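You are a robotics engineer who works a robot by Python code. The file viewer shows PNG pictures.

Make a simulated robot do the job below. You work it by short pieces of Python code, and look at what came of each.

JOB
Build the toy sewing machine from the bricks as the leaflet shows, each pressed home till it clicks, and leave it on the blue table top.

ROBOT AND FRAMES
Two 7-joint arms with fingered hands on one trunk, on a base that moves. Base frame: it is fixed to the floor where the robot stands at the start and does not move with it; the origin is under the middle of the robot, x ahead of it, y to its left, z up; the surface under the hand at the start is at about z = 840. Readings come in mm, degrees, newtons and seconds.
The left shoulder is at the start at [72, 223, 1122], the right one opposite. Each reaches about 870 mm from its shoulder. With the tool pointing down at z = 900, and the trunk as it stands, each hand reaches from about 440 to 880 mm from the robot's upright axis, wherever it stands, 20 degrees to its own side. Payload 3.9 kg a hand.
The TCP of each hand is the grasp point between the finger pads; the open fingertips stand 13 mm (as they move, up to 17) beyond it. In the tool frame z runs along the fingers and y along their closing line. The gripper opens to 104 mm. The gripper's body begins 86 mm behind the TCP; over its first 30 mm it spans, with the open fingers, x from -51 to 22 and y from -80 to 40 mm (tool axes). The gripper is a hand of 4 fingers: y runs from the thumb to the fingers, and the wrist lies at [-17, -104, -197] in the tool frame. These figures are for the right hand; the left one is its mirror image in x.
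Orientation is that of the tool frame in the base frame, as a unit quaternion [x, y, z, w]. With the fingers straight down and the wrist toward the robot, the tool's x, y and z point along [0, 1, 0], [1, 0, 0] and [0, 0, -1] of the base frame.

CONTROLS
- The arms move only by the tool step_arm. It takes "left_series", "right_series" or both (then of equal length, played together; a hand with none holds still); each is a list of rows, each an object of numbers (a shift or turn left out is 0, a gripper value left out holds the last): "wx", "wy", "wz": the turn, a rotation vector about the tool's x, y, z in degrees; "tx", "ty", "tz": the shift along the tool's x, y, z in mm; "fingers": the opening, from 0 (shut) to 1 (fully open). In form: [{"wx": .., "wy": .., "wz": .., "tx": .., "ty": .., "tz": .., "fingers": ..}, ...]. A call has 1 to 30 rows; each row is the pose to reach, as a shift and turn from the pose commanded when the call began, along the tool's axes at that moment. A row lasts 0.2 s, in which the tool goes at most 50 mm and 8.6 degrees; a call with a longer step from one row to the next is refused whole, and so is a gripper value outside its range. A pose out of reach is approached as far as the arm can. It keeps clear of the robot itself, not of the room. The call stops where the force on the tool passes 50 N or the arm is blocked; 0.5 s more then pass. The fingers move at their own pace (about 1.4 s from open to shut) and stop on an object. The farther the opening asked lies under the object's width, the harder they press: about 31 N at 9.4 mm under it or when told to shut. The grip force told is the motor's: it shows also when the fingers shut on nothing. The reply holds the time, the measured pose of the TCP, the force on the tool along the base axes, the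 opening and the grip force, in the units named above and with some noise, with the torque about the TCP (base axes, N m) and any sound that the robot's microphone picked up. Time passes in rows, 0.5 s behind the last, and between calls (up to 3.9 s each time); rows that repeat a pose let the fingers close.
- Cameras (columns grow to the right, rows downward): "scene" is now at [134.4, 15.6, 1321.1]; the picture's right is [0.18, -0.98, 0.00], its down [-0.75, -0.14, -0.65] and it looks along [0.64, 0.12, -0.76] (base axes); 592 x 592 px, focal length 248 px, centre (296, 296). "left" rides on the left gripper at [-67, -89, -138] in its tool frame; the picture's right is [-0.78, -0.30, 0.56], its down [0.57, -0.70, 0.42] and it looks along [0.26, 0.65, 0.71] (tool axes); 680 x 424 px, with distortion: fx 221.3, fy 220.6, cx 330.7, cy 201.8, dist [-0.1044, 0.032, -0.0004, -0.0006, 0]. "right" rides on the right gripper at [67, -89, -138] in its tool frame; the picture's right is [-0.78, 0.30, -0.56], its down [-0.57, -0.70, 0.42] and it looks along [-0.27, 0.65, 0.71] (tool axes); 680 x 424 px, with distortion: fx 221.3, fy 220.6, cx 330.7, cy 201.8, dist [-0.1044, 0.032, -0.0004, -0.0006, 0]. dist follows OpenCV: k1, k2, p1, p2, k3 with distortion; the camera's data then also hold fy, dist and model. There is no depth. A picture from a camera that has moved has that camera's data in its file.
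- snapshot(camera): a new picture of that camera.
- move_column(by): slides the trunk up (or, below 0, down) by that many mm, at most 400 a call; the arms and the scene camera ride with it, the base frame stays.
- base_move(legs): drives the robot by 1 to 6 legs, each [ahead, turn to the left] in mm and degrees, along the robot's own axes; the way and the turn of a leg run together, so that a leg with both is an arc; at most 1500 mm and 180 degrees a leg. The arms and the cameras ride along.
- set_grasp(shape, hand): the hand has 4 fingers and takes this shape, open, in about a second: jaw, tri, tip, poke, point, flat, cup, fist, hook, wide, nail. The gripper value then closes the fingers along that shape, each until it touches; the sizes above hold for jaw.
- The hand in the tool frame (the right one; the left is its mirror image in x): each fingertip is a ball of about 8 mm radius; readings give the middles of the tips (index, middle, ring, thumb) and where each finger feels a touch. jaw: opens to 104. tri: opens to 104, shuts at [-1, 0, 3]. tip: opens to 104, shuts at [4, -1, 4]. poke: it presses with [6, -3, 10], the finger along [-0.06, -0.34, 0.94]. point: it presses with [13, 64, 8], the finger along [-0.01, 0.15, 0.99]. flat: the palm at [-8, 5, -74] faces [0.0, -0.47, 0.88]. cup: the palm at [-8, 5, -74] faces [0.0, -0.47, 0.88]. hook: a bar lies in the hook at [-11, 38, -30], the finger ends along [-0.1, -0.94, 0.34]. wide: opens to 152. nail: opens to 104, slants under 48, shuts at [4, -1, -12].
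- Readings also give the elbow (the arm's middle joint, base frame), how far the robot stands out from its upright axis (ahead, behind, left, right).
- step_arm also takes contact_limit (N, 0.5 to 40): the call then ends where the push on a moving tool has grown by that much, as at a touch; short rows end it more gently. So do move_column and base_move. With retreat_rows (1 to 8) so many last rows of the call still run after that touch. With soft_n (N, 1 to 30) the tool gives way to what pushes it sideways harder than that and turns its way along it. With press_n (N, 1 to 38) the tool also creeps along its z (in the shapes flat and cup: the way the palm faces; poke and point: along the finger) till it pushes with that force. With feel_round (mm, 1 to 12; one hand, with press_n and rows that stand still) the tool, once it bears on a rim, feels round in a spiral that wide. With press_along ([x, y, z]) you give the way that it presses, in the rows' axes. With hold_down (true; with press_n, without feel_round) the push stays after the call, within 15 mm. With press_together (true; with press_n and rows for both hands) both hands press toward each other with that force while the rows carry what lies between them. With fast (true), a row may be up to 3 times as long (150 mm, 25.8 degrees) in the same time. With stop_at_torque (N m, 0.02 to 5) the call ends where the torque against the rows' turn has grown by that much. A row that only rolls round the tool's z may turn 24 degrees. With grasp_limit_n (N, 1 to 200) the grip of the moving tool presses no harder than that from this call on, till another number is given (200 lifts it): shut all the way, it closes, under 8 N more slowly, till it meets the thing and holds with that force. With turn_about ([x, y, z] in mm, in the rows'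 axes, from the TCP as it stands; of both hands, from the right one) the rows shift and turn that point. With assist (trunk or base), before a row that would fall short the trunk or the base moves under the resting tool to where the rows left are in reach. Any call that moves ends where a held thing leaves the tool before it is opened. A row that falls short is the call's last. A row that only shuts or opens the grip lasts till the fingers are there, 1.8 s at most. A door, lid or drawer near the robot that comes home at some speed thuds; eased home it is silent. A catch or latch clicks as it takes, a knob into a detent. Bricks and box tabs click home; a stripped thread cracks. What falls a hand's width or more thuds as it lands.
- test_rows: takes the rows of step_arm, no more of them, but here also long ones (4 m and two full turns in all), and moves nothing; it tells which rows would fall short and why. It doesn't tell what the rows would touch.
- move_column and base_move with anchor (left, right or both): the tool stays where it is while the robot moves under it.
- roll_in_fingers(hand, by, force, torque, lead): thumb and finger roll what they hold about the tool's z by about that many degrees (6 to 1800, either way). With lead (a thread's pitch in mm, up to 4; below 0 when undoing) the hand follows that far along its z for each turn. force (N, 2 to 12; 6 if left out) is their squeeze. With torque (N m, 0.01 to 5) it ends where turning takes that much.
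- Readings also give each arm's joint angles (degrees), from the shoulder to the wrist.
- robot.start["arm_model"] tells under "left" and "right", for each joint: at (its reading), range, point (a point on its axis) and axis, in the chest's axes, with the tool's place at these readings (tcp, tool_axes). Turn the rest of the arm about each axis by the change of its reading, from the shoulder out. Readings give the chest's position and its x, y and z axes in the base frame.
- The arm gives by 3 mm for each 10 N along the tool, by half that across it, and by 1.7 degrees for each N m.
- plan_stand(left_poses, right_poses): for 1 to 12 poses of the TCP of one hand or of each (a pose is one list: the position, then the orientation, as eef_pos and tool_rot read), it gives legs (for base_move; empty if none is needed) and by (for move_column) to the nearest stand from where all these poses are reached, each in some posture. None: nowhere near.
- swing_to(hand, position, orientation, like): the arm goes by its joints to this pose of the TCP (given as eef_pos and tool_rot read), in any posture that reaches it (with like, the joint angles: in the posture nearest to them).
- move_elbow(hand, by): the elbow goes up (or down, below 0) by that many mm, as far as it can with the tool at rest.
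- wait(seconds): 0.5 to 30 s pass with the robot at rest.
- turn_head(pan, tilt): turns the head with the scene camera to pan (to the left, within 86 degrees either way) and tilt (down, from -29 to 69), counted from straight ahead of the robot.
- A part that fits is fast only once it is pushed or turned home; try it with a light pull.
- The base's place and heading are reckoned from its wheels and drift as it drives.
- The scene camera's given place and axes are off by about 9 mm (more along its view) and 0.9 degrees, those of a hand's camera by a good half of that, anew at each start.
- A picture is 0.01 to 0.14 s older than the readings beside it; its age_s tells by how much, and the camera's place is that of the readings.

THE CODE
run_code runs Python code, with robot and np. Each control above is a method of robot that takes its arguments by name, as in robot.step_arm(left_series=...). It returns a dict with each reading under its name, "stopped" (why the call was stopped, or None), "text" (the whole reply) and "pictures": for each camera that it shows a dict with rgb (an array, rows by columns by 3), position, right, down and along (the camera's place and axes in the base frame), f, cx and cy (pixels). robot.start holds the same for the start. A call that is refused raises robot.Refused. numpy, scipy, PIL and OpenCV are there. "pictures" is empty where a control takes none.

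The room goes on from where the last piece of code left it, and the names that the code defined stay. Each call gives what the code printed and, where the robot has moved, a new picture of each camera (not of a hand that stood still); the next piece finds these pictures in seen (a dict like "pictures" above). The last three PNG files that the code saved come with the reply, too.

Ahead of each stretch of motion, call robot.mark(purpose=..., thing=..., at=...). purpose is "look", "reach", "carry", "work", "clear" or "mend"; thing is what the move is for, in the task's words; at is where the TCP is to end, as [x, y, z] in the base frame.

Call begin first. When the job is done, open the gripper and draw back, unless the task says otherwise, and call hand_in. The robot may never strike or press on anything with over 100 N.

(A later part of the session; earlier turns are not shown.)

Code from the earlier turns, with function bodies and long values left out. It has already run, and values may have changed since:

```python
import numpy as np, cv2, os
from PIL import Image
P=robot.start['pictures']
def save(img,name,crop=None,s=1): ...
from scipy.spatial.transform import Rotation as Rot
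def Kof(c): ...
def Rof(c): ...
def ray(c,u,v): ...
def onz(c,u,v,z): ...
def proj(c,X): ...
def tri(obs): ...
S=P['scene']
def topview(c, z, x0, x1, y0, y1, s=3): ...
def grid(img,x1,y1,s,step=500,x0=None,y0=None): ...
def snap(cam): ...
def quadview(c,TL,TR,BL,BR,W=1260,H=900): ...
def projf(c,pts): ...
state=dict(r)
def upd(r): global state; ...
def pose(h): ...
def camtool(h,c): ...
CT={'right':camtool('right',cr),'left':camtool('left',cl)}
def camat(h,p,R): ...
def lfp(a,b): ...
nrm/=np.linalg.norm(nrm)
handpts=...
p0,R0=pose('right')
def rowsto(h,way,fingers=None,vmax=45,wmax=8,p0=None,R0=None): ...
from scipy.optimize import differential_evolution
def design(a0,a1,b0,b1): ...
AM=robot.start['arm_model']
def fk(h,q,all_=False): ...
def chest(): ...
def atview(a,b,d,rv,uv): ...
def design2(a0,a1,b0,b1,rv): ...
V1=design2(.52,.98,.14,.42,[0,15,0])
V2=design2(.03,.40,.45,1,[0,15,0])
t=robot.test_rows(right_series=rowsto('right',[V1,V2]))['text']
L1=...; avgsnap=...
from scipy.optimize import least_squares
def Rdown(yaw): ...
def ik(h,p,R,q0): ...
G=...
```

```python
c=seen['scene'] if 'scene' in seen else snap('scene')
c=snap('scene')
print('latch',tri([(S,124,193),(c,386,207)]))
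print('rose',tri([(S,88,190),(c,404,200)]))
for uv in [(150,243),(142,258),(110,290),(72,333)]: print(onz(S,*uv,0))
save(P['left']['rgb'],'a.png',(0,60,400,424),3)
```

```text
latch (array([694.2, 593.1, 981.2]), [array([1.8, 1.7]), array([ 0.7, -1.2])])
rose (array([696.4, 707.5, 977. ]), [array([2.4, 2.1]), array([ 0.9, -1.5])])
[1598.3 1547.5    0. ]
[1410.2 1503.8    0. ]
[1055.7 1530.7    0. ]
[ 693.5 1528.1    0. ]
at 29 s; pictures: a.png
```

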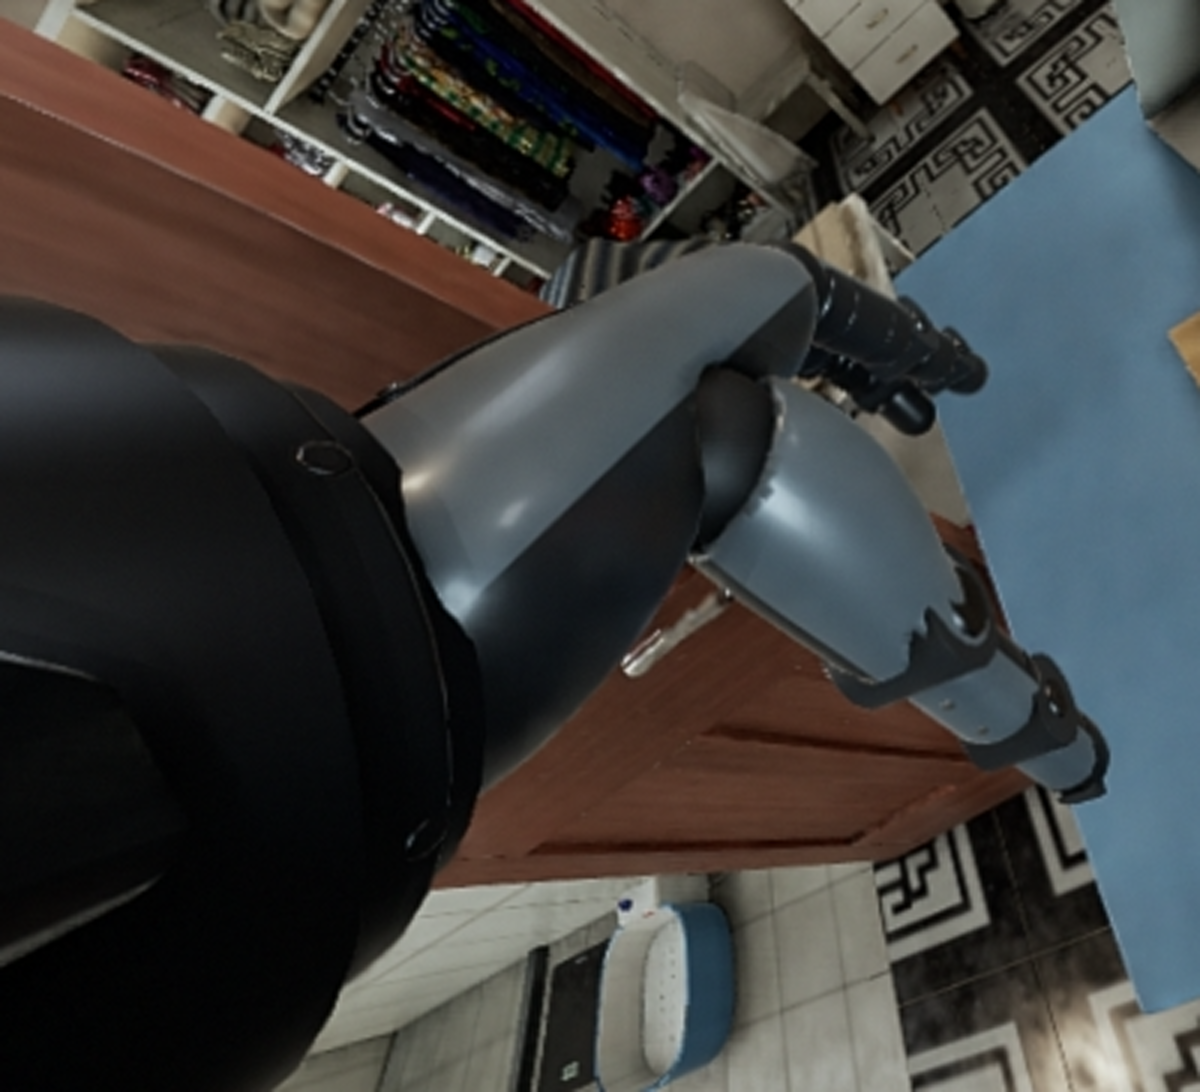

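```python
print(state['stands out'],state['right_elbow'])
robot.mark(purpose="reach",thing="the bricks",at=[355,-762,1334])
r=upd(robot.base_move(legs=[[-583,-134],[-760,0],[-707,-90]]))
print(r['stopped']);print(r['text'])
c=snap('left')
Image.fromarray(topview(snap('scene'),840,-300,1100,-900,650,0.7)).save('a.png')
```

```text
[690.0, 244.0, 579.0, 504.0] [1457.1, 158.7, 1275.7]
None
t: 43.2
left_eef_pos: [351.3, -799.3, 1333.5]
left_tool_rot: [1.0, 0.023, -0.001, 0.0]
left_wrist_force: [0.2, -0.3, -0.6]
left_moment: [0.0, 0.0, -0.03]
left_opening: 103.5
left_gripper_force: 0.1
left_shape: jaw
left_fingertips: [[-11.8, 59.4, 3.2], [11.1, 60.1, 3.6], [34.5, 60.9, 0.4], [0.4, -60.5, 1.7]]
left_joint angles: [7.0, 76.7, 36.3, 125.2, 82.6, -101.4, 28.8]
left_elbow: [435.7, -456.5, 1275.6]
right_eef_pos: [-170.4, -991.5, 1013.4]
right_tool_rot: [0.991, 0.023, 0.094, 0.089]
right_wrist_force: [0.8, 0.0, -0.5]
right_moment: [-0.03, -0.01, 0.0]
right_opening: 103.7
right_gripper_force: 0.0
right_shape: jaw
right_fingertips: [[11.9, 57.9, 2.7], [-10.9, 60.0, 3.9], [-34.9, 60.3, -0.3], [-0.1, -59.7, 1.1]]
right_joint angles: [54.8, 62.7, -63.0, 101.7, -141.2, 47.7, -109.3]
right_elbow: [-499.0, -666.5, 1275.0]
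trunk travel left (down, up): [-775.0, 165.0]
robot x, y, heading: [-73.1, -372.3, -87.3]
stands out: [690.0, 235.0, 580.0, 503.0]
chest position: [-78.4, -370.0, 1322.2]
chest axes: [[0.047, -0.9989, -0.0002], [0.9989, 0.047, -0.0001], [0.0001, -0.0002, 1.0]]
head pan, tilt: [10.0, 50.0]
cut short: leg 1, 3
at 43 s; pictures: scene, right, left, a.png
```

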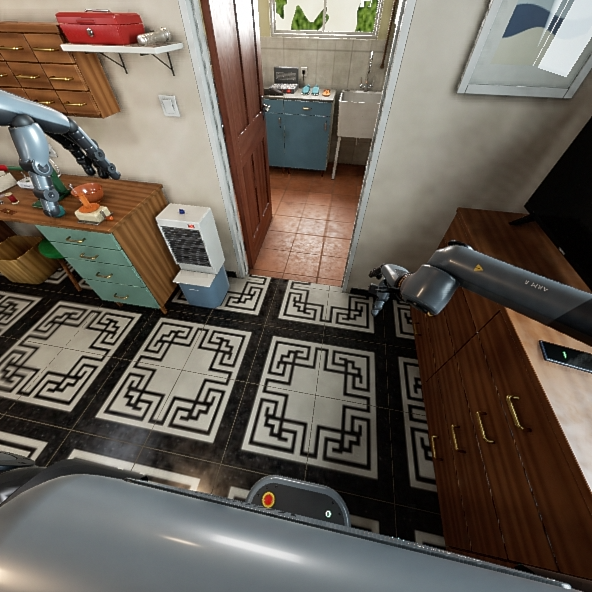

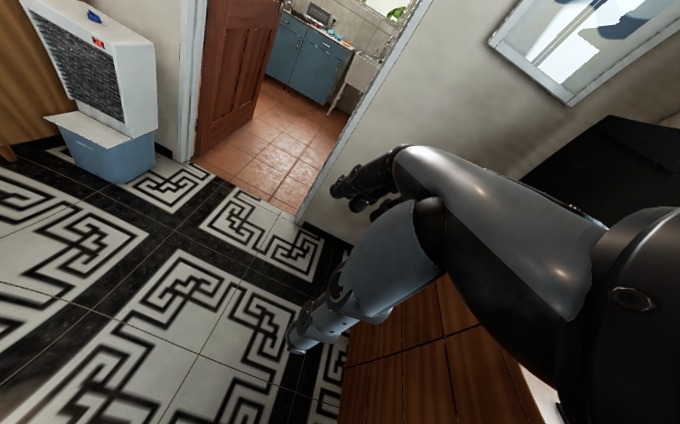

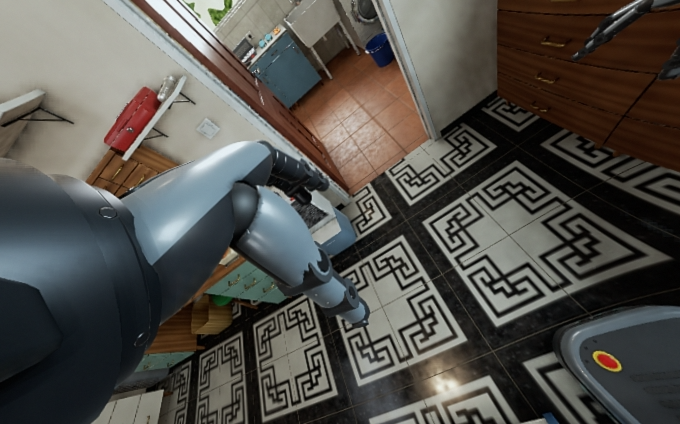

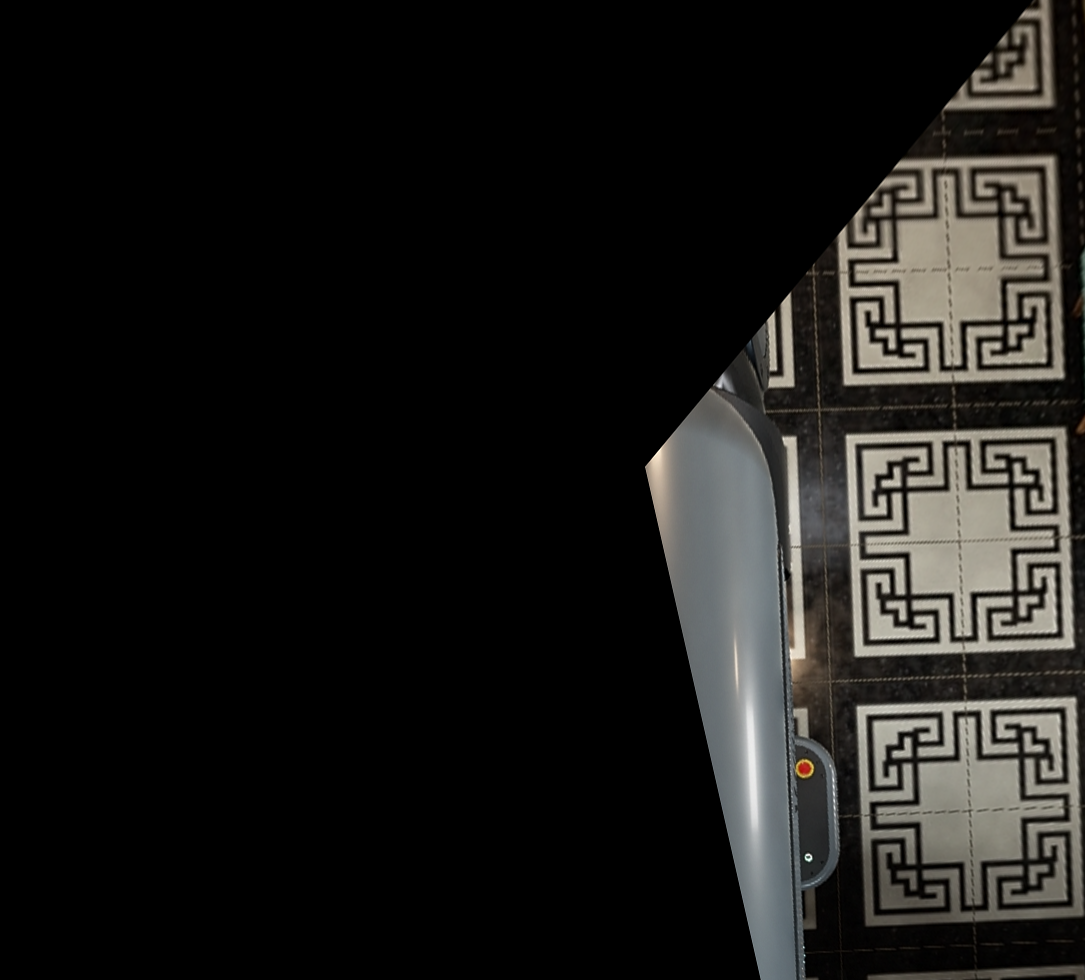

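```python
Image.fromarray(grid(topview(snap('scene'),0,-1500,2000,-2200,800,0.3),2000,800,0.3)).save('b.png')
```

```text
at 43 s; pictures: b.png
```

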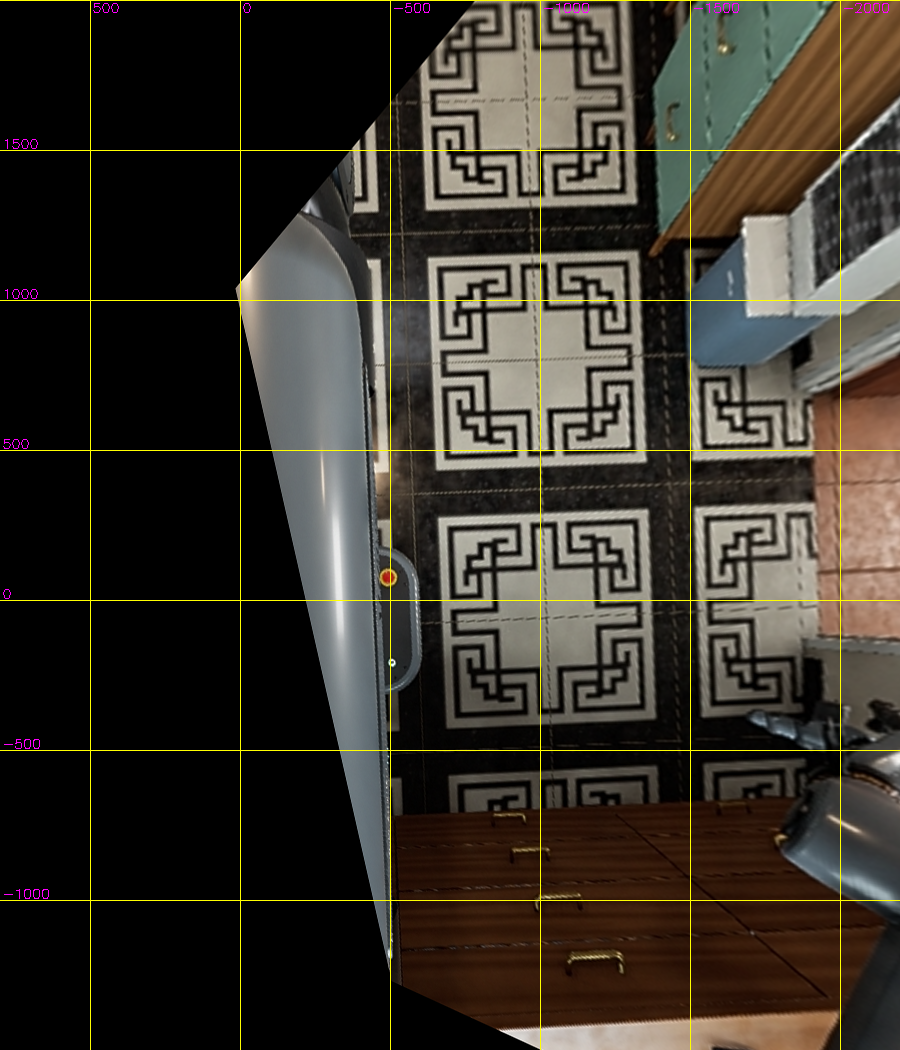

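```python
robot.mark(purpose="reach",thing="the bricks",at=[410,505,1334])
r=upd(robot.base_move(legs=[[-505,0],[95,90]]))
print(r['stopped']);print(r['text'])
c=avgsnap('scene')
Image.fromarray(grid(topview(c,840,250,1100,-500,650,1),1100,650,1,100)).save('a.png')
```

```text
None
t: 50.6
left_eef_pos: [389.3, 513.5, 1333.7]
left_tool_rot: [0.692, 0.722, 0.0, 0.0]
left_wrist_force: [0.6, -0.1, -0.4]
left_moment: [0.02, 0.01, 0.0]
left_opening: 103.5
left_gripper_force: 0.1
left_shape: jaw
left_fingertips: [[-11.8, 59.4, 3.2], [11.1, 60.1, 3.6], [34.5, 60.9, 0.4], [0.4, -60.5, 1.7]]
left_joint angles: [7.0, 76.7, 36.3, 125.1, 82.6, -101.4, 28.7]
left_elbow: [48.9, 597.6, 1274.6]
right_eef_pos: [580.6, -9.7, 1013.0]
right_tool_rot: [0.686, 0.716, 0.129, -0.004]
right_wrist_force: [-0.1, -0.7, 0.1]
right_moment: [0.01, 0.01, -0.04]
right_opening: 103.7
right_gripper_force: 0.0
right_shape: jaw
right_fingertips: [[11.9, 57.9, 2.7], [-10.9, 60.0, 3.9], [-34.9, 60.3, -0.3], [-0.1, -59.7, 1.1]]
right_joint angles: [54.7, 62.8, -63.0, 101.8, -141.2, 47.7, -109.3]
right_elbow: [254.7, -338.7, 1274.5]
trunk travel left (down, up): [-775.0, 165.0]
robot x, y, heading: [-37.1, 84.1, 2.5]
stands out: [689.0, 235.0, 580.0, 504.0]
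chest position: [-41.2, 85.6, 1322.4]
chest axes: [[0.999, 0.0444, -0.0003], [-0.0444, 0.999, 0.0001], [0.0003, -0.0001, 1.0]]
head pan, tilt: [10.0, 50.0]
at 51 s; pictures: scene, right, left, a.png
```

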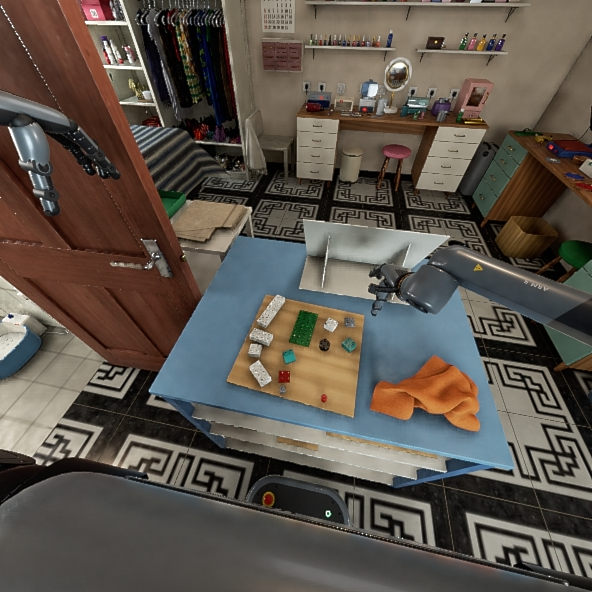

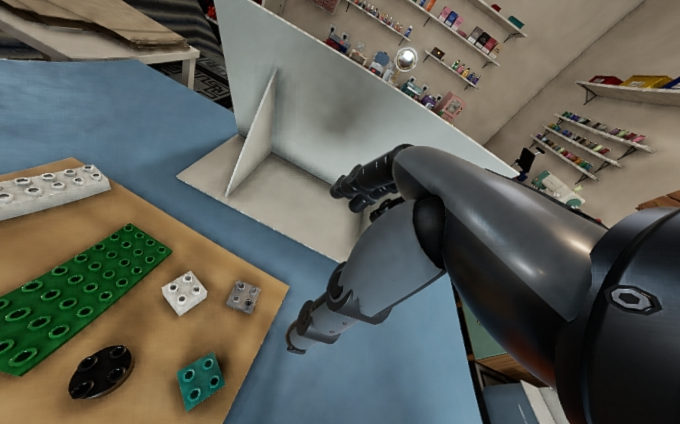

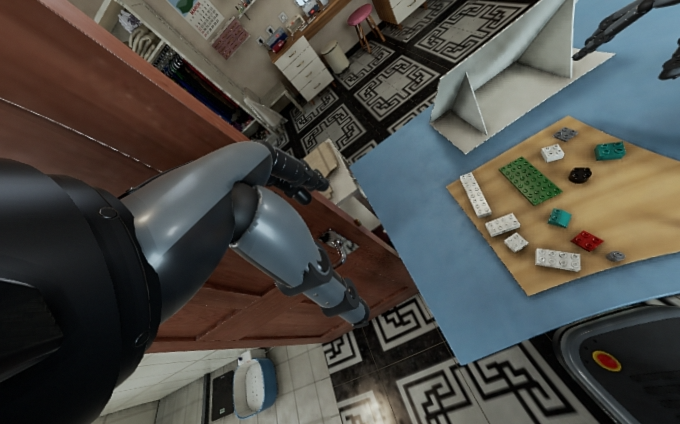

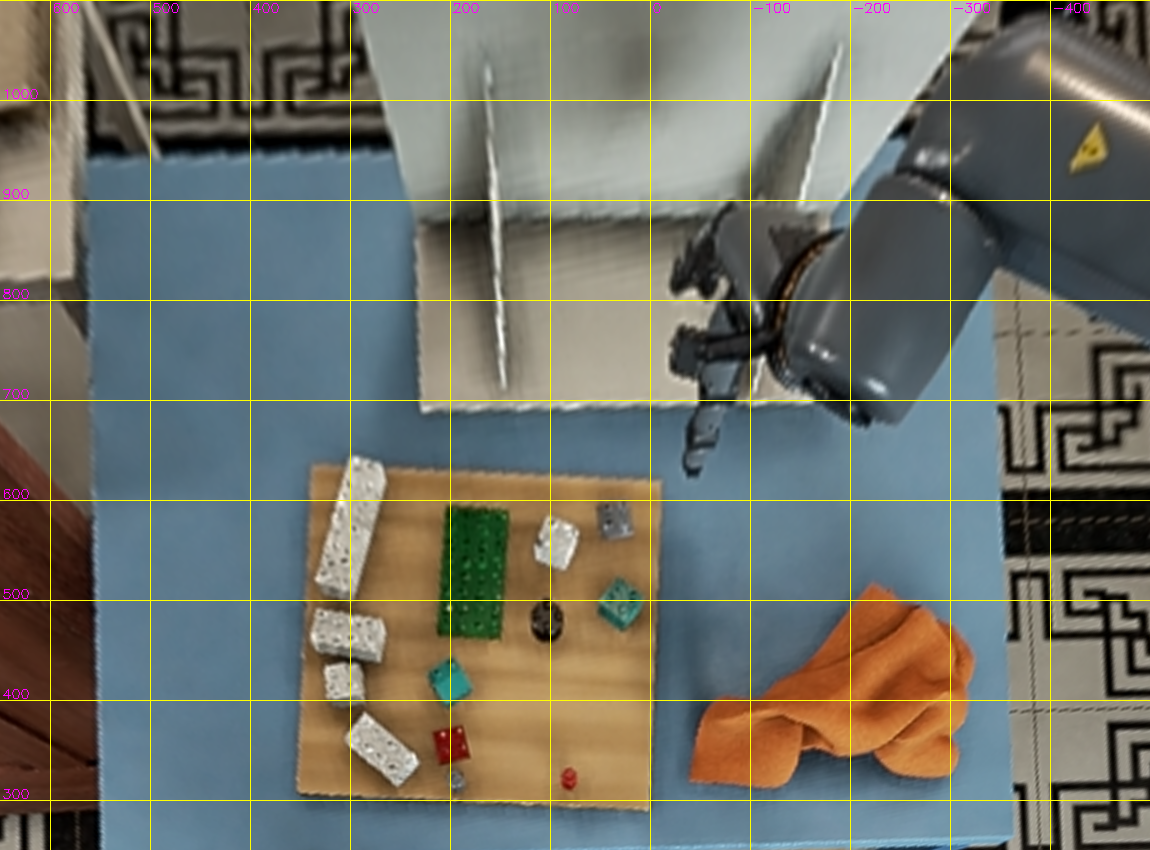

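```python
def ikw(h,p,R,q0=None,dz=0):
    cp,cR=chest()
    return ik(h,cR.T@(np.array(p,float)-cp-[0,0,dz]),Rot.from_matrix(cR.T@R.as_matrix()),np.array(state[h+'_joint angles']) if q0 is None else q0)
G={'W4A':(350,268,-50),'W4B':(462,300,-8),'W2a':(412,305,-85),'W8':(568,298,-105),'slope':(415,200,-60),'rplate':(355,198,-85),'gr':(320,192,-90),'gr-60':(320,192,-60),'rr':(318,80,-60),'W2b':(552,93,-20),'gplate':(578,35,0),'teal':(492,30,-45),'plate':(528,177,-93),'site-45':(560,-110,-45),'site-70':(560,-110,-70),'site-20':(560,-110,-20)}
for dz in [0,-50,-100]:
    print(dz)
    for n,(x,y,yaw) in G.items():
        q,e,m=ikw('left',[x,y,850 if 'site' not in n else 850],Rdown(yaw),dz=dz)
        q2,e2,m2=ikw('left',[x,y,980],Rdown(yaw),dz=dz)
        print('  ',n,q,round(e,1),round(m),'| up',round(e2,1),round(m2))
```

```text
0
   W4A [ -5.2  54.8 -39.3 122.1  40.1 -42.3  -7.1] 0.0 22 | up 0.0 4
   W4B [ 11.1  50.7 -50.3 107.   10.6 -48.1  53.8] 0.0 37 | up 0.0 18
   W2a [ 11.5  46.8 -30.4 100.9  78.7 -66.7 -63.5] 0.0 43 | up 0.0 27
   W8 [  59.    18.7  -41.6   20.8   91.1  -81.  -108.7] 2.7 19 | up 0.0 33
   slope [ 11.6  42.7 -45.  110.   47.8 -50.  -16.9] 0.0 34 | up 0.0 17
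   rplate [  8.9  44.3 -42.3 114.4  63.3 -60.  -45.6] 0.0 30 | up 0.0 13
   gr [  0.6  38.5 -36.8 118.2  58.7 -68.3 -52.2] 0.0 26 | up 0.0 8
   gr-60 [ -6.   43.4 -42.9 124.   34.7 -51.4 -14.9] 0.0 20 | up 0.0 2
   rr [  5.   32.2 -58.9 117.3  19.1 -54.1   1.9] 0.0 27 | up 0.0 9
   W2b [ 47.1  27.9 -78.6  80.3  20.3 -45.8  62.8] 0.0 51 | up 0.0 44
   gplate [ 54.6  11.5 -83.6  63.   20.  -56.4  84.9] 0.0 35 | up 0.1 48
   teal [ 44.6  25.9 -77.6  86.1  28.6 -41.1  36.5] 0.0 49 | up 0.0 39
   plate [ 45.7  30.7 -55.2  68.5  90.7 -61.1 -68. ] 0.0 54 | up 0.0 49
   site-45 [ 65.7 -10.3 -91.2  34.5  59.3 -27.9  27.4] 0.0 13 | up 0.0 30
   site-70 [ 67.8 -15.5 -74.9  20.9  90.7 -33.5 -36. ] 12.0 8 | up 0.0 27
   site-20 [ 65.5 -13.6 -97.7  33.2  40.5 -38.   70.1] 0.0 9 | up 0.0 27
-50
   W4A [ -8.5  54.  -31.1 129.8  42.8 -50.9  -8.1] 0.0 14 | up 0.0 0
   W4B [ 12.7  55.8 -48.3 115.3  15.6 -53.5  53.8] 0.0 29 | up 0.0 13
   W2a [ 14.1  54.9 -31.4 108.3  84.2 -65.9 -57.8] 0.0 36 | up 0.0 24
   W8 [ 55.5  32.3 -50.1  46.5 100.6 -81.  -95.1] 0.0 34 | up 0.0 31
   slope [ 17.5  51.5 -48.4 117.9  50.9 -49.9  -8.3] 0.0 26 | up 0.0 13
   rplate [ 13.5  52.  -43.6 122.1  67.5 -59.6 -38.5] 0.0 22 | up 0.0 8
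   gr [  3.7  45.  -36.7 126.   62.8 -69.2 -45. ] 0.0 18 | up 0.0 3
   gr-60 [ -5.6  45.8 -39.8 131.9  36.4 -57.5 -11.6] 0.0 12 | up 0.0 0
   rr [  3.3  30.3 -54.4 124.9  20.1 -63.5  -0. ] 0.0 19 | up 0.0 3
   W2b [ 51.2  32.6 -78.2  89.1  24.8 -51.1  63.1] 0.0 55 | up 0.0 39
   gplate [ 56.6  15.9 -79.9  72.7  22.1 -63.2  82.6] 0.0 39 | up 0.0 47
   teal [ 41.4  26.5 -68.4  93.9  30.1 -50.8  30.2] 0.0 50 | up 0.0 35
   plate [ 47.9  36.6 -55.6  77.7  92.4 -62.6 -61.6] 0.0 52 | up 0.0 47
   site-45 [ 67.   -1.1 -85.   51.4  50.7 -36.4  33.9] 0.0 22 | up 0.0 34
   site-70 [ 70.7  -7.5 -76.1  35.2  86.8 -38.4 -25. ] 0.0 16 | up 0.0 32
   site-20 [ 67.5  -4.7 -89.2  50.1  35.4 -47.9  70.3] 0.0 18 | up 0.0 30
-100
   W4A [-10.   52.1 -23.5 136.4  45.9 -60.   -8.3] 0.0 8 | up 3.1 0
   W4B [ 12.7  57.9 -42.8 122.3  21.  -60.   51.2] 0.0 22 | up 0.0 9
   W2a [ 15.   58.9 -27.7 114.1  87.6 -68.8 -53.3] 0.0 30 | up 0.0 21
   W8 [ 57.1  39.7 -52.5  57.6 105.4 -81.6 -88.4] 0.0 33 | up 0.0 29
   slope [ 14.8  49.3 -39.3 123.7  52.5 -59.9  -9. ] 0.0 20 | up 0.0 10
   rplate [ 15.2  55.2 -39.6 128.3  70.9 -63.3 -34. ] 0.0 16 | up 0.0 6
   gr [ 10.7  55.  -38.6 132.9  69.8 -66.  -37.2] 0.0 11 | up 0.0 1
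   gr-60 [ -7.6  40.7 -32.7 138.5  37.9 -68.9 -13.3] 0.0 6 | up 12.6 0
   rr [  7.3  32.3 -53.7 131.8  22.8 -70.1   4.4] 0.0 12 | up 0.0 0
   W2b [ 52.   35.1 -73.   95.9  28.4 -57.6  59.8] 0.0 48 | up 0.0 36
   gplate [ 64.1  21.2 -82.7  81.2  29.6 -66.8  85.5] 0.0 44 | up 0.0 43
   teal [ 53.   33.8 -75.6 101.3  36.4 -50.7  39.7] 0.0 43 | up 0.0 31
   plate [ 49.8  40.6 -53.7  84.4  93.5 -65.5 -56.4] 0.0 50 | up 0.0 41
   site-45 [ 71.3   4.6 -83.7  61.5  51.9 -41.6  37.3] 0.0 28 | up 0.0 38
   site-70 [ 72.6   1.2 -75.8  50.9  80.8 -41.8 -13.4] 0.0 24 | up 0.0 34
   site-20 [ 71.9   0.8 -86.8  60.5  38.2 -53.9  70.9] 0.0 24 | up 0.0 34
at 51 s; pictures: none, as the robot has not moved
```

```python
import time, os, pickle
print(os.cpu_count())
def grab(cam,n=6):
    L=[robot.snapshot(camera=cam) for i in range(n)]
    c=dict(L[-1]['pictures'][cam]);c['rgb']=np.mean([l['pictures'][cam]['rgb'].astype(np.float32) for l in L],0).round().astype(np.uint8)
    for k in ('position','right','down','along'): c[k]=np.mean([l['pictures'][cam][k] for l in L],0)
    c['name']=cam
    print(list(L[-1].keys())[:8],np.std([l['pictures'][cam]['position'] for l in L],0)) if n==7 else None
    return c
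I0={k:grab(k,7) for k in ('scene','left','right')}
for k in I0: print(k,I0[k]['position'],I0[k]['right']*1000)
save(I0['right']['rgb'],'a.png',(0,140,320,424),4)
save(I0['left']['rgb'],'b.png',(430,100,680,310),5)
```

```text
2
['stopped', 'text', 'taken', 'pictures'] [0. 0. 0.]
['stopped', 'text', 'taken', 'pictures'] [0. 0. 0.]
['stopped', 'text', 'taken', 'pictures'] [0. 0. 0.]
scene [  93.2  105.5 1520.2] [ 217.6 -976.    -0.2]
left [ 305.   441.5 1470.3] [-262.7 -787.5 -557.6]
right [ 466.1   26.7 1141.8] [ 243.7 -859.5  449.3]
at 51 s; pictures: a.png, b.png
```

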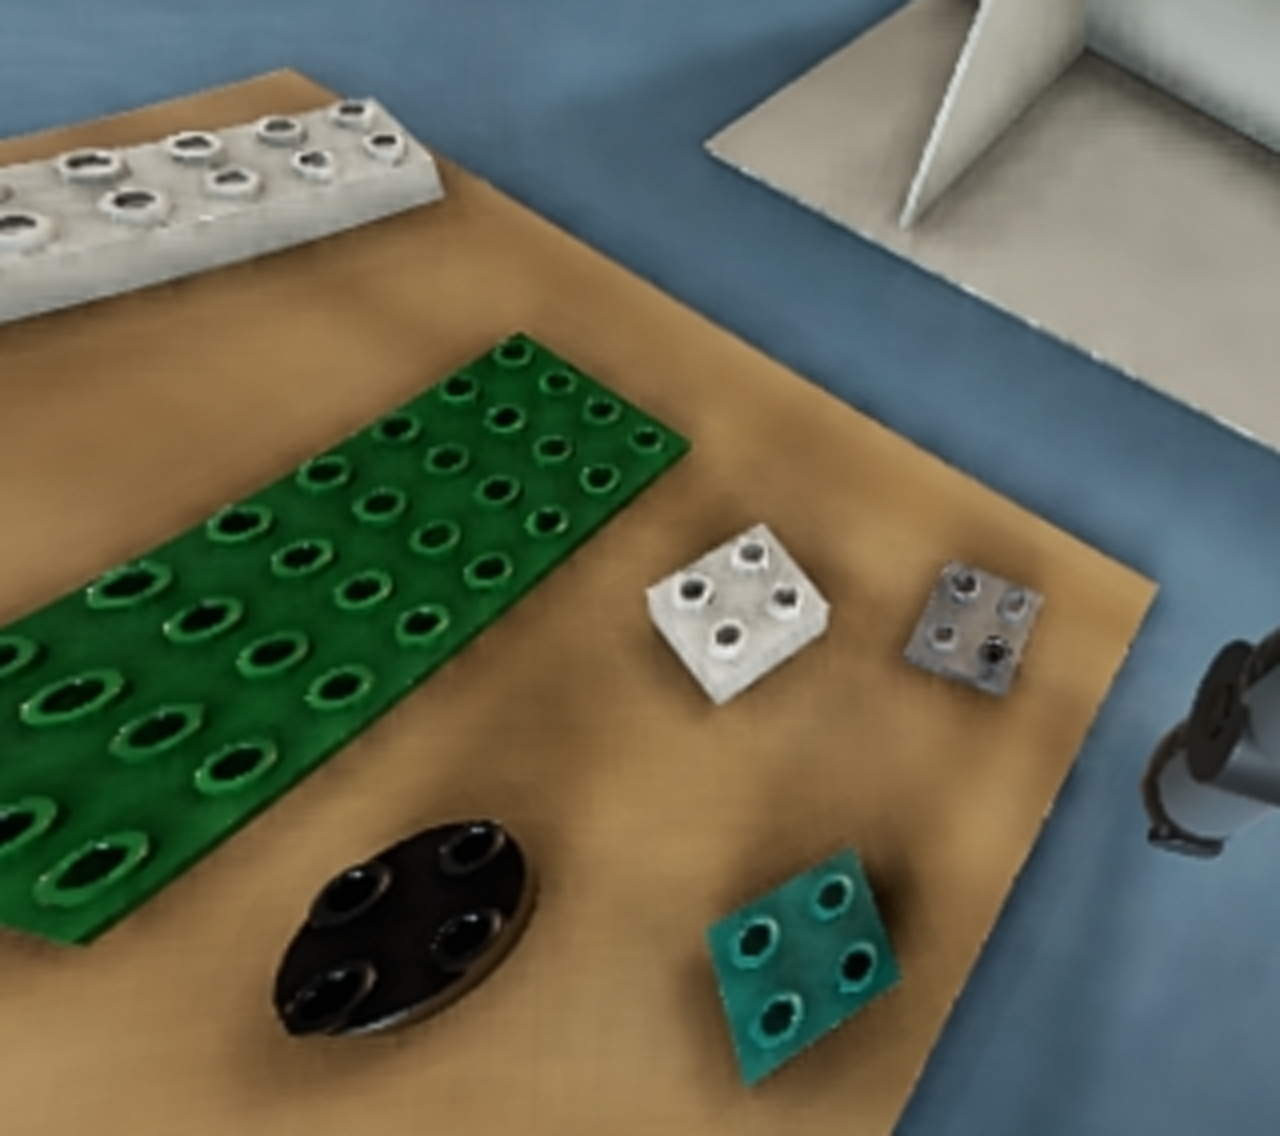

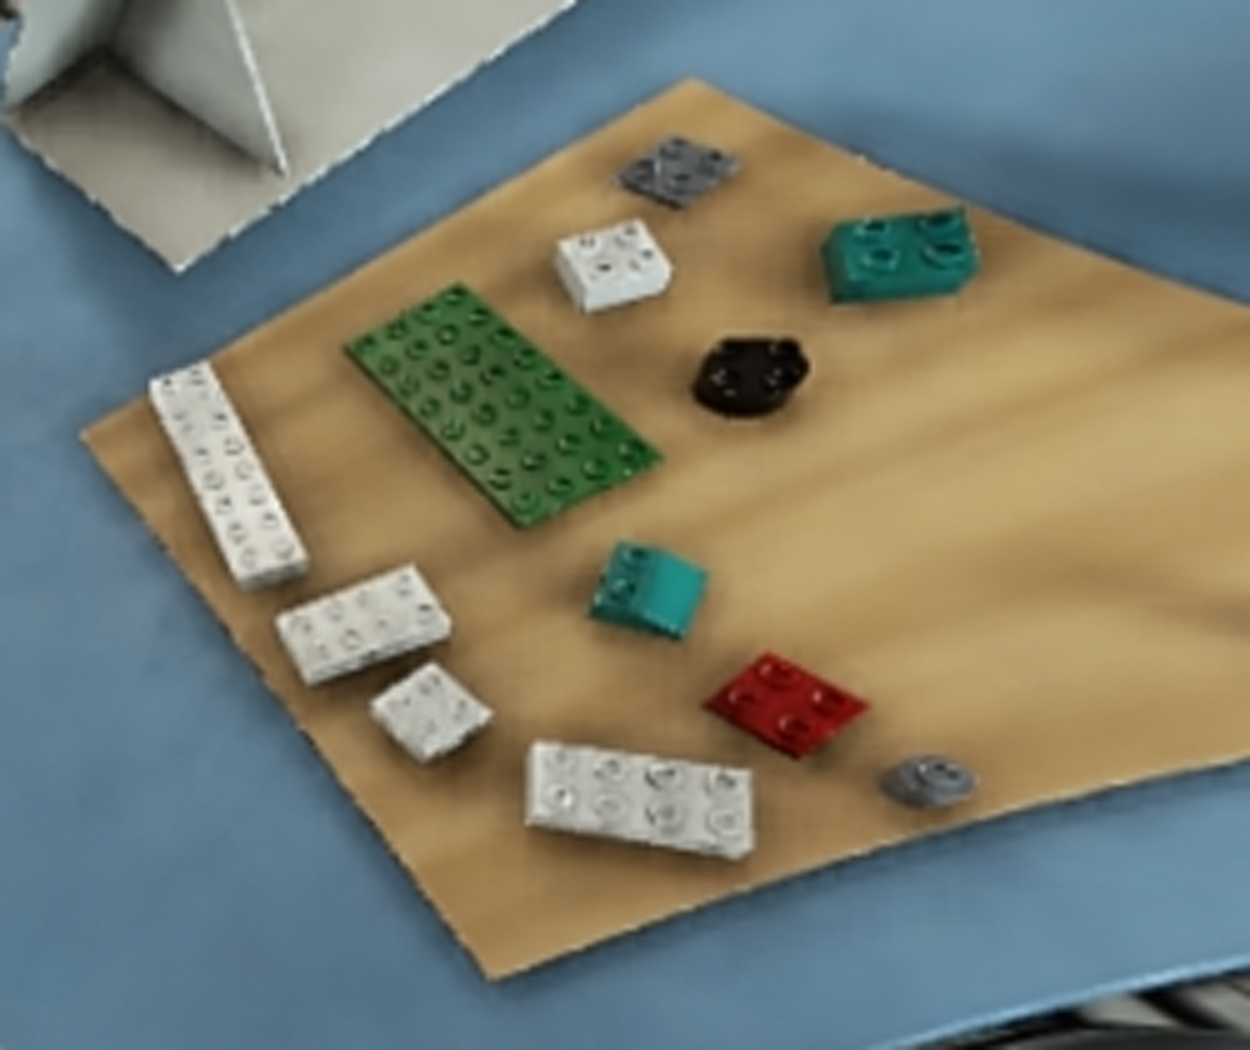

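```python
PIT=16.;BH=19.2;PH=6.4;SR=4.8;SH=3.6;SI=3.1;GAP=0.1
def part(kind,nx,ny,h,off=(0,0,0),yaw=0,name=''): return dict(kind=kind,nx=nx,ny=ny,h=h,off=np.array(off,float),yaw=yaw,name=name)
ANG=np.linspace(0,2*np.pi,20,endpoint=False);CIR=np.stack([np.cos(ANG),np.sin(ANG),0*ANG],1)
def seg(P,n=4):
    P=np.array(P,float);Q=np.roll(P,-1,0);t=np.arange(n)/n
    return (P[:,None]*(1-t)[None,:,None]+Q[:,None]*t[None,:,None]).reshape(-1,3)
def polys(pt,cam):
    """cam: camera position in the part's frame. -> list of (label, points, hull?)"""
    a=pt['nx']*PIT/2-GAP;b=pt['ny']*PIT/2-GAP;h=pt['h'];out=[];k=pt['kind']
    if k=='round':
        n=24;an=np.linspace(0,2*np.pi,n+1);a0=np.arctan2(cam[1],cam[0]);half=np.arccos(min(.999,a/max(np.hypot(*cam[:2]),a+.1)))
        for s in range(3):
            an=a0+np.linspace(-half+2*half*s/3,-half+2*half*(s+1)/3,6);c=np.stack([a*np.cos(an),a*np.sin(an),0*an],1)
            out.append(('s%d'%s,np.r_[c,c[::-1]+[0,0,h]],0))
        an=np.linspace(0,2*np.pi,40,endpoint=False);out.append(('top',np.stack([a*np.cos(an),a*np.sin(an),h+0*an],1),0))
    else:
        if k=='box':
            F={'x+':([1,0,0],[[a,-b,0],[a,b,0],[a,b,h],[a,-b,h]]),'x-':([-1,0,0],[[-a,-b,0],[-a,b,0],[-a,b,h],[-a,-b,h]]),
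               'y+':([0,1,0],[[-a,b,0],[a,b,0],[a,b,h],[-a,b,h]]),'y-':([0,-1,0],[[-a,-b,0],[a,-b,0],[a,-b,h],[-a,-b,h]]),
               'top':([0,0,1],[[-a,-b,h],[a,-b,h],[a,b,h],[-a,b,h]])}
        else: # slope falls toward -x
            l=3.4
            F={'x+':([1,0,0],[[a,-b,0],[a,b,0],[a,b,h],[a,-b,h]]),'x-':([-1,0,0],[[-a,-b,0],[-a,b,0],[-a,b,l],[-a,-b,l]]),
               'y+':([0,1,0],[[-a,b,0],[a,b,0],[a,b,h],[0,b,h],[-a,b,l]]),'y-':([0,-1,0],[[-a,-b,0],[a,-b,0],[a,-b,h],[0,-b,h],[-a,-b,l]]),
               'sl':([-(h-l),0,a],[[-a,-b,l],[0,-b,h],[0,b,h],[-a,b,l]]),'top':([0,0,1],[[0,-b,h],[a,-b,h],[a,b,h],[0,b,h]])}
        for n,(nv,Pp) in F.items():
            if np.dot(nv,cam-np.array(Pp[0]))>0: out.append((n,seg(Pp),0))
    st=[np.array([(i-(pt['nx']-1)/2)*PIT,(j-(pt['ny']-1)/2)*PIT,h]) for i in range(pt['nx']) for j in range(pt['ny']) if not(k=='slope' and i==0)]
    st.sort(key=lambda s:-np.linalg.norm(s-cam))
    for s in st:
        out.append(('ao',s+CIR*(SR+1.2),0))
    for s in st:
        out.append(('ss',np.r_[s+CIR*SR,s+CIR*SR+[0,0,SH]],1));out.append(('st',s+CIR*SR+[0,0,SH],0));out.append(('si',s+CIR*SI+[0,0,SH],0))
    return out
def T4(p,R=None):
    T=np.eye(4);T[:3,3]=p
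    if R is not None:T[:3,:3]=R.as_matrix() if hasattr(R,'as_matrix') else R
    return T
def Txy(x,y,z,yaw): return T4([x,y,z],Rot.from_euler('z',yaw,degrees=True))
def yawof(T): return np.degrees(np.arctan2(T[1,0],T[0,0]))
def drawlist(c,objs):
    items=[]
    for oi,(parts,T) in enumerate(objs):
        for pi,pt in enumerate(parts):
            Tp=T@Txy(*pt['off'],pt['yaw']);cam=Tp[:3,:3].T@(c['position']-Tp[:3,3])
            items.append((round(Tp[2,3]/3),-np.linalg.norm(cam),oi,pi,Tp,polys(pt,cam)))
    items.sort(key=lambda t:(t[0],t[1]));out=[]
    for _,_,oi,pi,Tp,pl in items:
        allp=np.concatenate([q[1] for q in pl]);uv=projf(c,allp@Tp[:3,:3].T+Tp[:3,3]);k=0
        for lab,Pp,hull in pl:
            out.append(((oi,pi,lab),uv[k:k+len(Pp)],hull));k+=len(Pp)
    return out
def raster(dl,box,labs,ss=6):
    x0,y0,x1,y1=box;W,H=x1-x0,y1-y0;im=np.zeros((H*ss,W*ss),np.uint8)
    for lab,uv,hull in dl:
        q=np.clip((uv-[x0,y0]+0.5)*ss-0.5,-20000,20000);q=np.round(q*16).astype(np.int32)
        if hull:q=cv2.convexHull(q)
        cv2.fillPoly(im,[q],int(labs.get(lab,0)),8,4)
    return im
def overlay(c,objs,name=None,box=None,s=6,pad=14,side=True):
    dl=drawlist(c,objs)
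    if box is None:
        uv=np.concatenate([d[1] for d in dl]);H,W=c['rgb'].shape[:2]
        box=(max(0,int(uv[:,0].min()-pad)),max(0,int(uv[:,1].min()-pad)),min(W,int(uv[:,0].max()+pad)),min(H,int(uv[:,1].max()+pad)))
    s=int(max(2,min(s,(760 if side else 1400)/(box[2]-box[0]),1200/(box[3]-box[1]))))
    labs={}
    for d in dl:
        k=d[0]
        if k[2] in('ao',):labs[k]=labs.setdefault((k[0],k[1],'top'),len(set(labs.values()))+1)
        elif k[2]=='si':labs[k]=labs.setdefault((k[0],k[1],'st'),len(set(labs.values()))+1)
        elif k not in labs:labs[k]=len(set(labs.values()))+1
    im=raster([d for d in dl if d[0][2]!='ao'],box,labs,s)
    e=(im!=np.roll(im,1,0))|(im!=np.roll(im,1,1))
    a=cv2.resize(c['rgb'][box[1]:box[3],box[0]:box[2]],None,fx=s,fy=s,interpolation=cv2.INTER_CUBIC);b=a.copy();b[e]=(255,0,255)
    o=np.concatenate([a,b],1) if side else b
    if name:Image.fromarray(o).save(name)
    return o
def delta(T,x,piv):
    R=Rot.from_rotvec(np.radians(x[3:6])).as_matrix();D=np.eye(4);D[:3,:3]=R;D[:3,3]=piv-R@piv+x[:3];return D@T
def fit(c,objs,k=0,free=(0,1,5),mask=None,sig=(2,1,0),its=4,pad=4,prior=None,verbose=False):
    """fits the pose of objs[k] (world axes: x,y,z,rx,ry,rz); the others only occlude"""
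    parts,T=objs[k];T=T.copy();objs=list(objs);H,W=c['rgb'].shape[:2];ss=5;free=list(free);tot=np.zeros(6)
    full=c['rgb'].astype(np.float32)
    for sg in sig:
        objs[k]=(parts,T);dl=drawlist(c,objs);uv=np.concatenate([d[1] for d in dl if d[0][0]==k]);pd=int(pad+2*sg)
        box=(max(0,int(uv[:,0].min()-pd-3)),max(0,int(uv[:,1].min()-pd-3)),min(W,int(uv[:,0].max()+pd+4)),min(H,int(uv[:,1].max()+pd+4)))
        w,h=box[2]-box[0],box[3]-box[1]
        labs={}
        for d in dl:
            u=d[1]
            if u[:,0].max()>box[0] and u[:,0].min()<box[2] and u[:,1].max()>box[1] and u[:,1].min()<box[3]: labs.setdefault(d[0],len(labs)+1)
        nl=len(labs)+1;own=np.array([0]+[int(l[0]==k) for l in labs],np.uint8)
        img=full[box[1]:box[3],box[0]:box[2]]
        if sg:img=cv2.GaussianBlur(img,(0,0),sg)
        sb=np.hypot(sg,0.45);idx=(np.arange(h*ss)[:,None]//ss)*w+(np.arange(w*ss)[None,:]//ss)
        def cover(T):
            o=list(objs);o[k]=(parts,T);im=raster(drawlist(c,o),box,labs,ss)
            return np.bincount((im.astype(np.int64)*(w*h)+idx).ravel(),minlength=nl*w*h).reshape(nl,h,w).astype(np.float32)/ss**2
        yy,xx=np.mgrid[:h,:w];xx=(xx-w/2)/max(w,h)*2;yy=(yy-h/2)/max(w,h)*2;wt=None
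        for it in range(its):
            C=cover(T);sil=(C*own[:,None,None]).sum(0)>0.3
            dist=cv2.distanceTransform((~sil).astype(np.uint8),cv2.DIST_L2,3);m=dist<=pd
            if mask is not None:
                mm=mask[box[1]:box[3],box[0]:box[2]].astype(np.uint8)
                if sg:mm=cv2.dilate(mm,np.ones((2*int(sg)+1,)*2,np.uint8))
                m&=mm==0
            area=(C*m).sum((1,2));terms=[]
            for l in range(nl):
                if area[l]<0.3:continue
                terms.append((l,None))
                if area[l]>40:terms+=[(l,xx),(l,yy)]
                if l==0 or area[l]>600:terms+=[(l,xx*xx),(l,xx*yy),(l,yy*yy)]
            def design(C): return np.stack([cv2.GaussianBlur((C[l] if f is None else C[l]*f).astype(np.float32),(0,0),sb)[m] for l,f in terms],1).astype(float)
            A=design(C);y=img[m].astype(float);wt=np.ones(len(y));mu=y.mean(0)
            for rep in range(3):
                Aw=A*wt[:,None];N=A.T@Aw+0.02*np.eye(A.shape[1]);p0_=np.array([mu*(f is None) for l,f in terms])
                col=np.linalg.solve(N,Aw.T@y+0.02*p0_);res=y-A@col;e=np.linalg.norm(res,axis=1);sc=max(2.5*np.median(e),12);wt=1/(1+(e/sc)**2)
            field=np.zeros((nl,h,w,3),np.float32)
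            for (l,f),cc in zip(terms,col):field[l]+=(np.ones((h,w)) if f is None else f)[...,None]*cc
            for l in range(nl):
                if area[l]<0.3:field[l]=mu
            def synth(C): return cv2.GaussianBlur(np.einsum('lhw,lhwc->hwc',C,field),(0,0),sb)[m]
            piv=T[:3,3]+T[:3,2]*max(p['off'][2]+p['h'] for p in parts)/2;L=max(max(p['nx'],p['ny']) for p in parts)*8
            st=np.linalg.norm(piv-c['position'])/c['f']*(0.35+0.25*sg);J=[]
            for i in free:
                d=np.zeros(6);d[i]=st if i<3 else np.degrees(st/max(L,12))
                J.append((synth(cover(delta(T,d,piv)))-synth(cover(delta(T,-d,piv))))/(2*d[i]))
            Aw=A*wt[:,None];N=A.T@Aw+0.02*np.eye(A.shape[1])
            J=[j-A@np.linalg.solve(N,Aw.T@j) for j in J];Jm=np.stack([j.ravel() for j in J],1);w3=np.repeat(wt,3)
            s2=(w3*res.ravel()**2).sum()/w3.sum()*12
            Hh=Jm.T@(Jm*w3[:,None])/s2;g=Jm.T@(w3*res.ravel())/s2
            pr=np.array(prior if prior is not None else [30,30,30,30,30,30.])[free]
            Hh=Hh+np.diag(1/pr**2);g=g-tot[free]/pr**2
            x=np.zeros(6);x[free]=np.linalg.solve(Hh,g)*1.15;x=np.clip(x,-4,4);T=delta(T,x,piv);tot+=x
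            if verbose:print(sg,it,np.round(x,2),np.sqrt((res**2).mean()))
            if np.abs(x[:3]).max()<0.05*(1+sg) and np.abs(x[3:]).max()<0.1*(1+sg):break
    return T,dict(rms=float(np.sqrt((res**2).mean())),sd=np.sqrt(np.diag(np.linalg.inv(Hh))),moved=tot)
KIND={'plate':('box',8,4,PH),'W4A':('box',4,2,BH),'W4B':('box',4,2,BH),'W2a':('box',2,2,BH),'W2b':('box',2,2,BH),'W8':('box',8,2,BH),'slope':('slope',2,2,BH),'rplate':('box',2,2,PH),'gplate':('box',2,2,PH),'gr':('round',1,1,BH),'rr':('round',1,1,BH),'black':('round',2,2,BH),'teal':('box',2,2,BH)}
def P1(n): return [part(*KIND[n],name=n)]
c=I0['left'];ZB=841
def pk(u,v,z): return onz(c,430+u/5,100+v/5,ZB+z)
tops={'plate':[(345,347),(458,283),(664,458),(523,526)],'W8':[(148,383),(207,362),(305,560),(240,580)],'W4B':[(277,615),(415,565),(452,622),(305,670)],'W2a':[(372,705),(435,662),(492,712),(428,755)],'W4A':[(533,742),(752,768),(755,845),(528,818)],'rplate':[(707,705),(770,653),(869,705),(800,754)],'gplate':[(617,178),(675,138),(740,162),(682,203)],'W2b':[(557,240),(640,221),(672,262),(585,282)],'teal':[(835,228),(965,208),(980,255),(845,275)]}
for n,t in tops.items():
    q=np.array([pk(u,v,KIND[n][3]) for u,v in t]);e=np.roll(q,-1,0)-q
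    print(n,q.mean(0),np.linalg.norm(e,axis=1),np.degrees(np.arctan2(e[:,1],e[:,0])))
for n,(u,v) in dict(s1=(637,555),s2=(620,585),gr=(945,775),black=(755,362)).items():print(n,pk(u,v,22))
```

```text
plate [543.7 172.5 847.4] [ 62.7 128.3  62.6 127.8] [-92.3 176.9  87.2  -3.1]
W8 [580.7 292.6 860.2] [ 32.2 128.7  31.  129.4] [-105.5  165.1   75.7  -14.4]
W4B [476.5 292.8 860.2] [64.1 31.5 64.9 30.4] [-100.3  169.1   78.7  -12.4]
W2a [426.3 296.4 860.2] [33.5 29.9 32.5 30.1] [ -83.6 -173.8   96.8    8.1]
W4A [362.8 259.8 860.2] [65.3 30.8 66.  33.7] [-128.8  139.2   53.7  -41.7]
rplate [371.6 193.1 847.4] [31.8 30.  29.9 29.2] [ -75.5 -167.4  103.1   16.3]
gplate [597.8  32.3 847.4] [30.7 28.7 29.4 29.8] [ -84.8 -172.7   97.2    9.6]
W2b [572.2  88.5 860.2] [31.8 27.5 32.1 28.3] [-115.6  161.9   65.9  -18.9]
teal [511.   25.8 860.2] [32.6 24.8 33.2 25.7] [-122.3  144.2   59.3  -36.9]
s1 [443.  190.7 863. ]
s2 [435.2 204.6 863. ]
gr [331.7 186.  863. ]
black [492.5  98.  863. ]
at 51 s; pictures: none, as the robot has not moved
```

```python
OB={'plate':(543.7,172.5,-3),'W8':(580.7,292.6,-14.5),'W4B':(476.5,292.8,79),'W2a':(426.3,296.4,7),'W4A':(362.8,259.8,52),'rplate':(371.6,193.1,14),'gplate':(597.8,32.3,7),'W2b':(572.2,88.5,-22),'teal':(511,25.8,-34),'slope':(432,194,30),'gr':(331.7,186,0),'black':(492.5,98,-25)}
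OB={n:Txy(v[0],v[1],ZB,v[2]) for n,v in OB.items()}
t0=time.time()
for n in OB:
    T,info=fit(I0['left'],[(P1(n),OB[n])],free=(0,1) if n in('gr','rr') else (0,1,5),sig=(1,0));OB[n]=T
    print(n,T[:3,3],round(yawof(T),1),round(info['rms'],1),np.round(info['sd']*100))
print(time.time()-t0)
overlay(I0['left'],[(P1(n),OB[n]) for n in OB],'a.png',side=False,s=7);
overlay(I0['right'],[(P1(n),OB[n]) for n in ('plate','W2b','gplate','teal','black')],'b.png',box=(0,200,320,424),side=False,s=7);
overlay(I0['scene'],[(P1(n),OB[n]) for n in OB],'c.png',side=False,s=9);
```

```text
plate [545.7 172.1 841. ] -3.2 9.4 [11.  8.  9.]
W8 [583.7 291.7 841. ] -14.4 11.6 [15.  9.  9.]
W4B [477.8 293.2 841. ] 80.7 11.6 [10. 13. 24.]
W2a [428.1 296.3 841. ] 5.9 11.5 [12. 12. 44.]
W4A [363.7 259.3 841. ] 49.6 12.2 [ 9.  9. 24.]
rplate [372.5 192.9 841. ] 13.6 8.8 [14. 13. 54.]
gplate [600.5  31.1 841. ] 6.2 10.0 [ 32.  22. 101.]
W2b [572.2  88.9 841. ] -21.3 12.3 [15. 15. 58.]
teal [510.9  26.8 841. ] -36.7 9.9 [14. 16. 59.]
slope [431.6 193.6 841. ] 35.6 9.1 [18. 16. 61.]
gr [332.3 186.7 841. ] 0.0 9.4 [26. 26.]
black [493.1  98.5 841. ] -43.8 12.1 [ 13.  14. 136.]
1.828887701034546
at 51 s; pictures: a.png, b.png, c.png
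```

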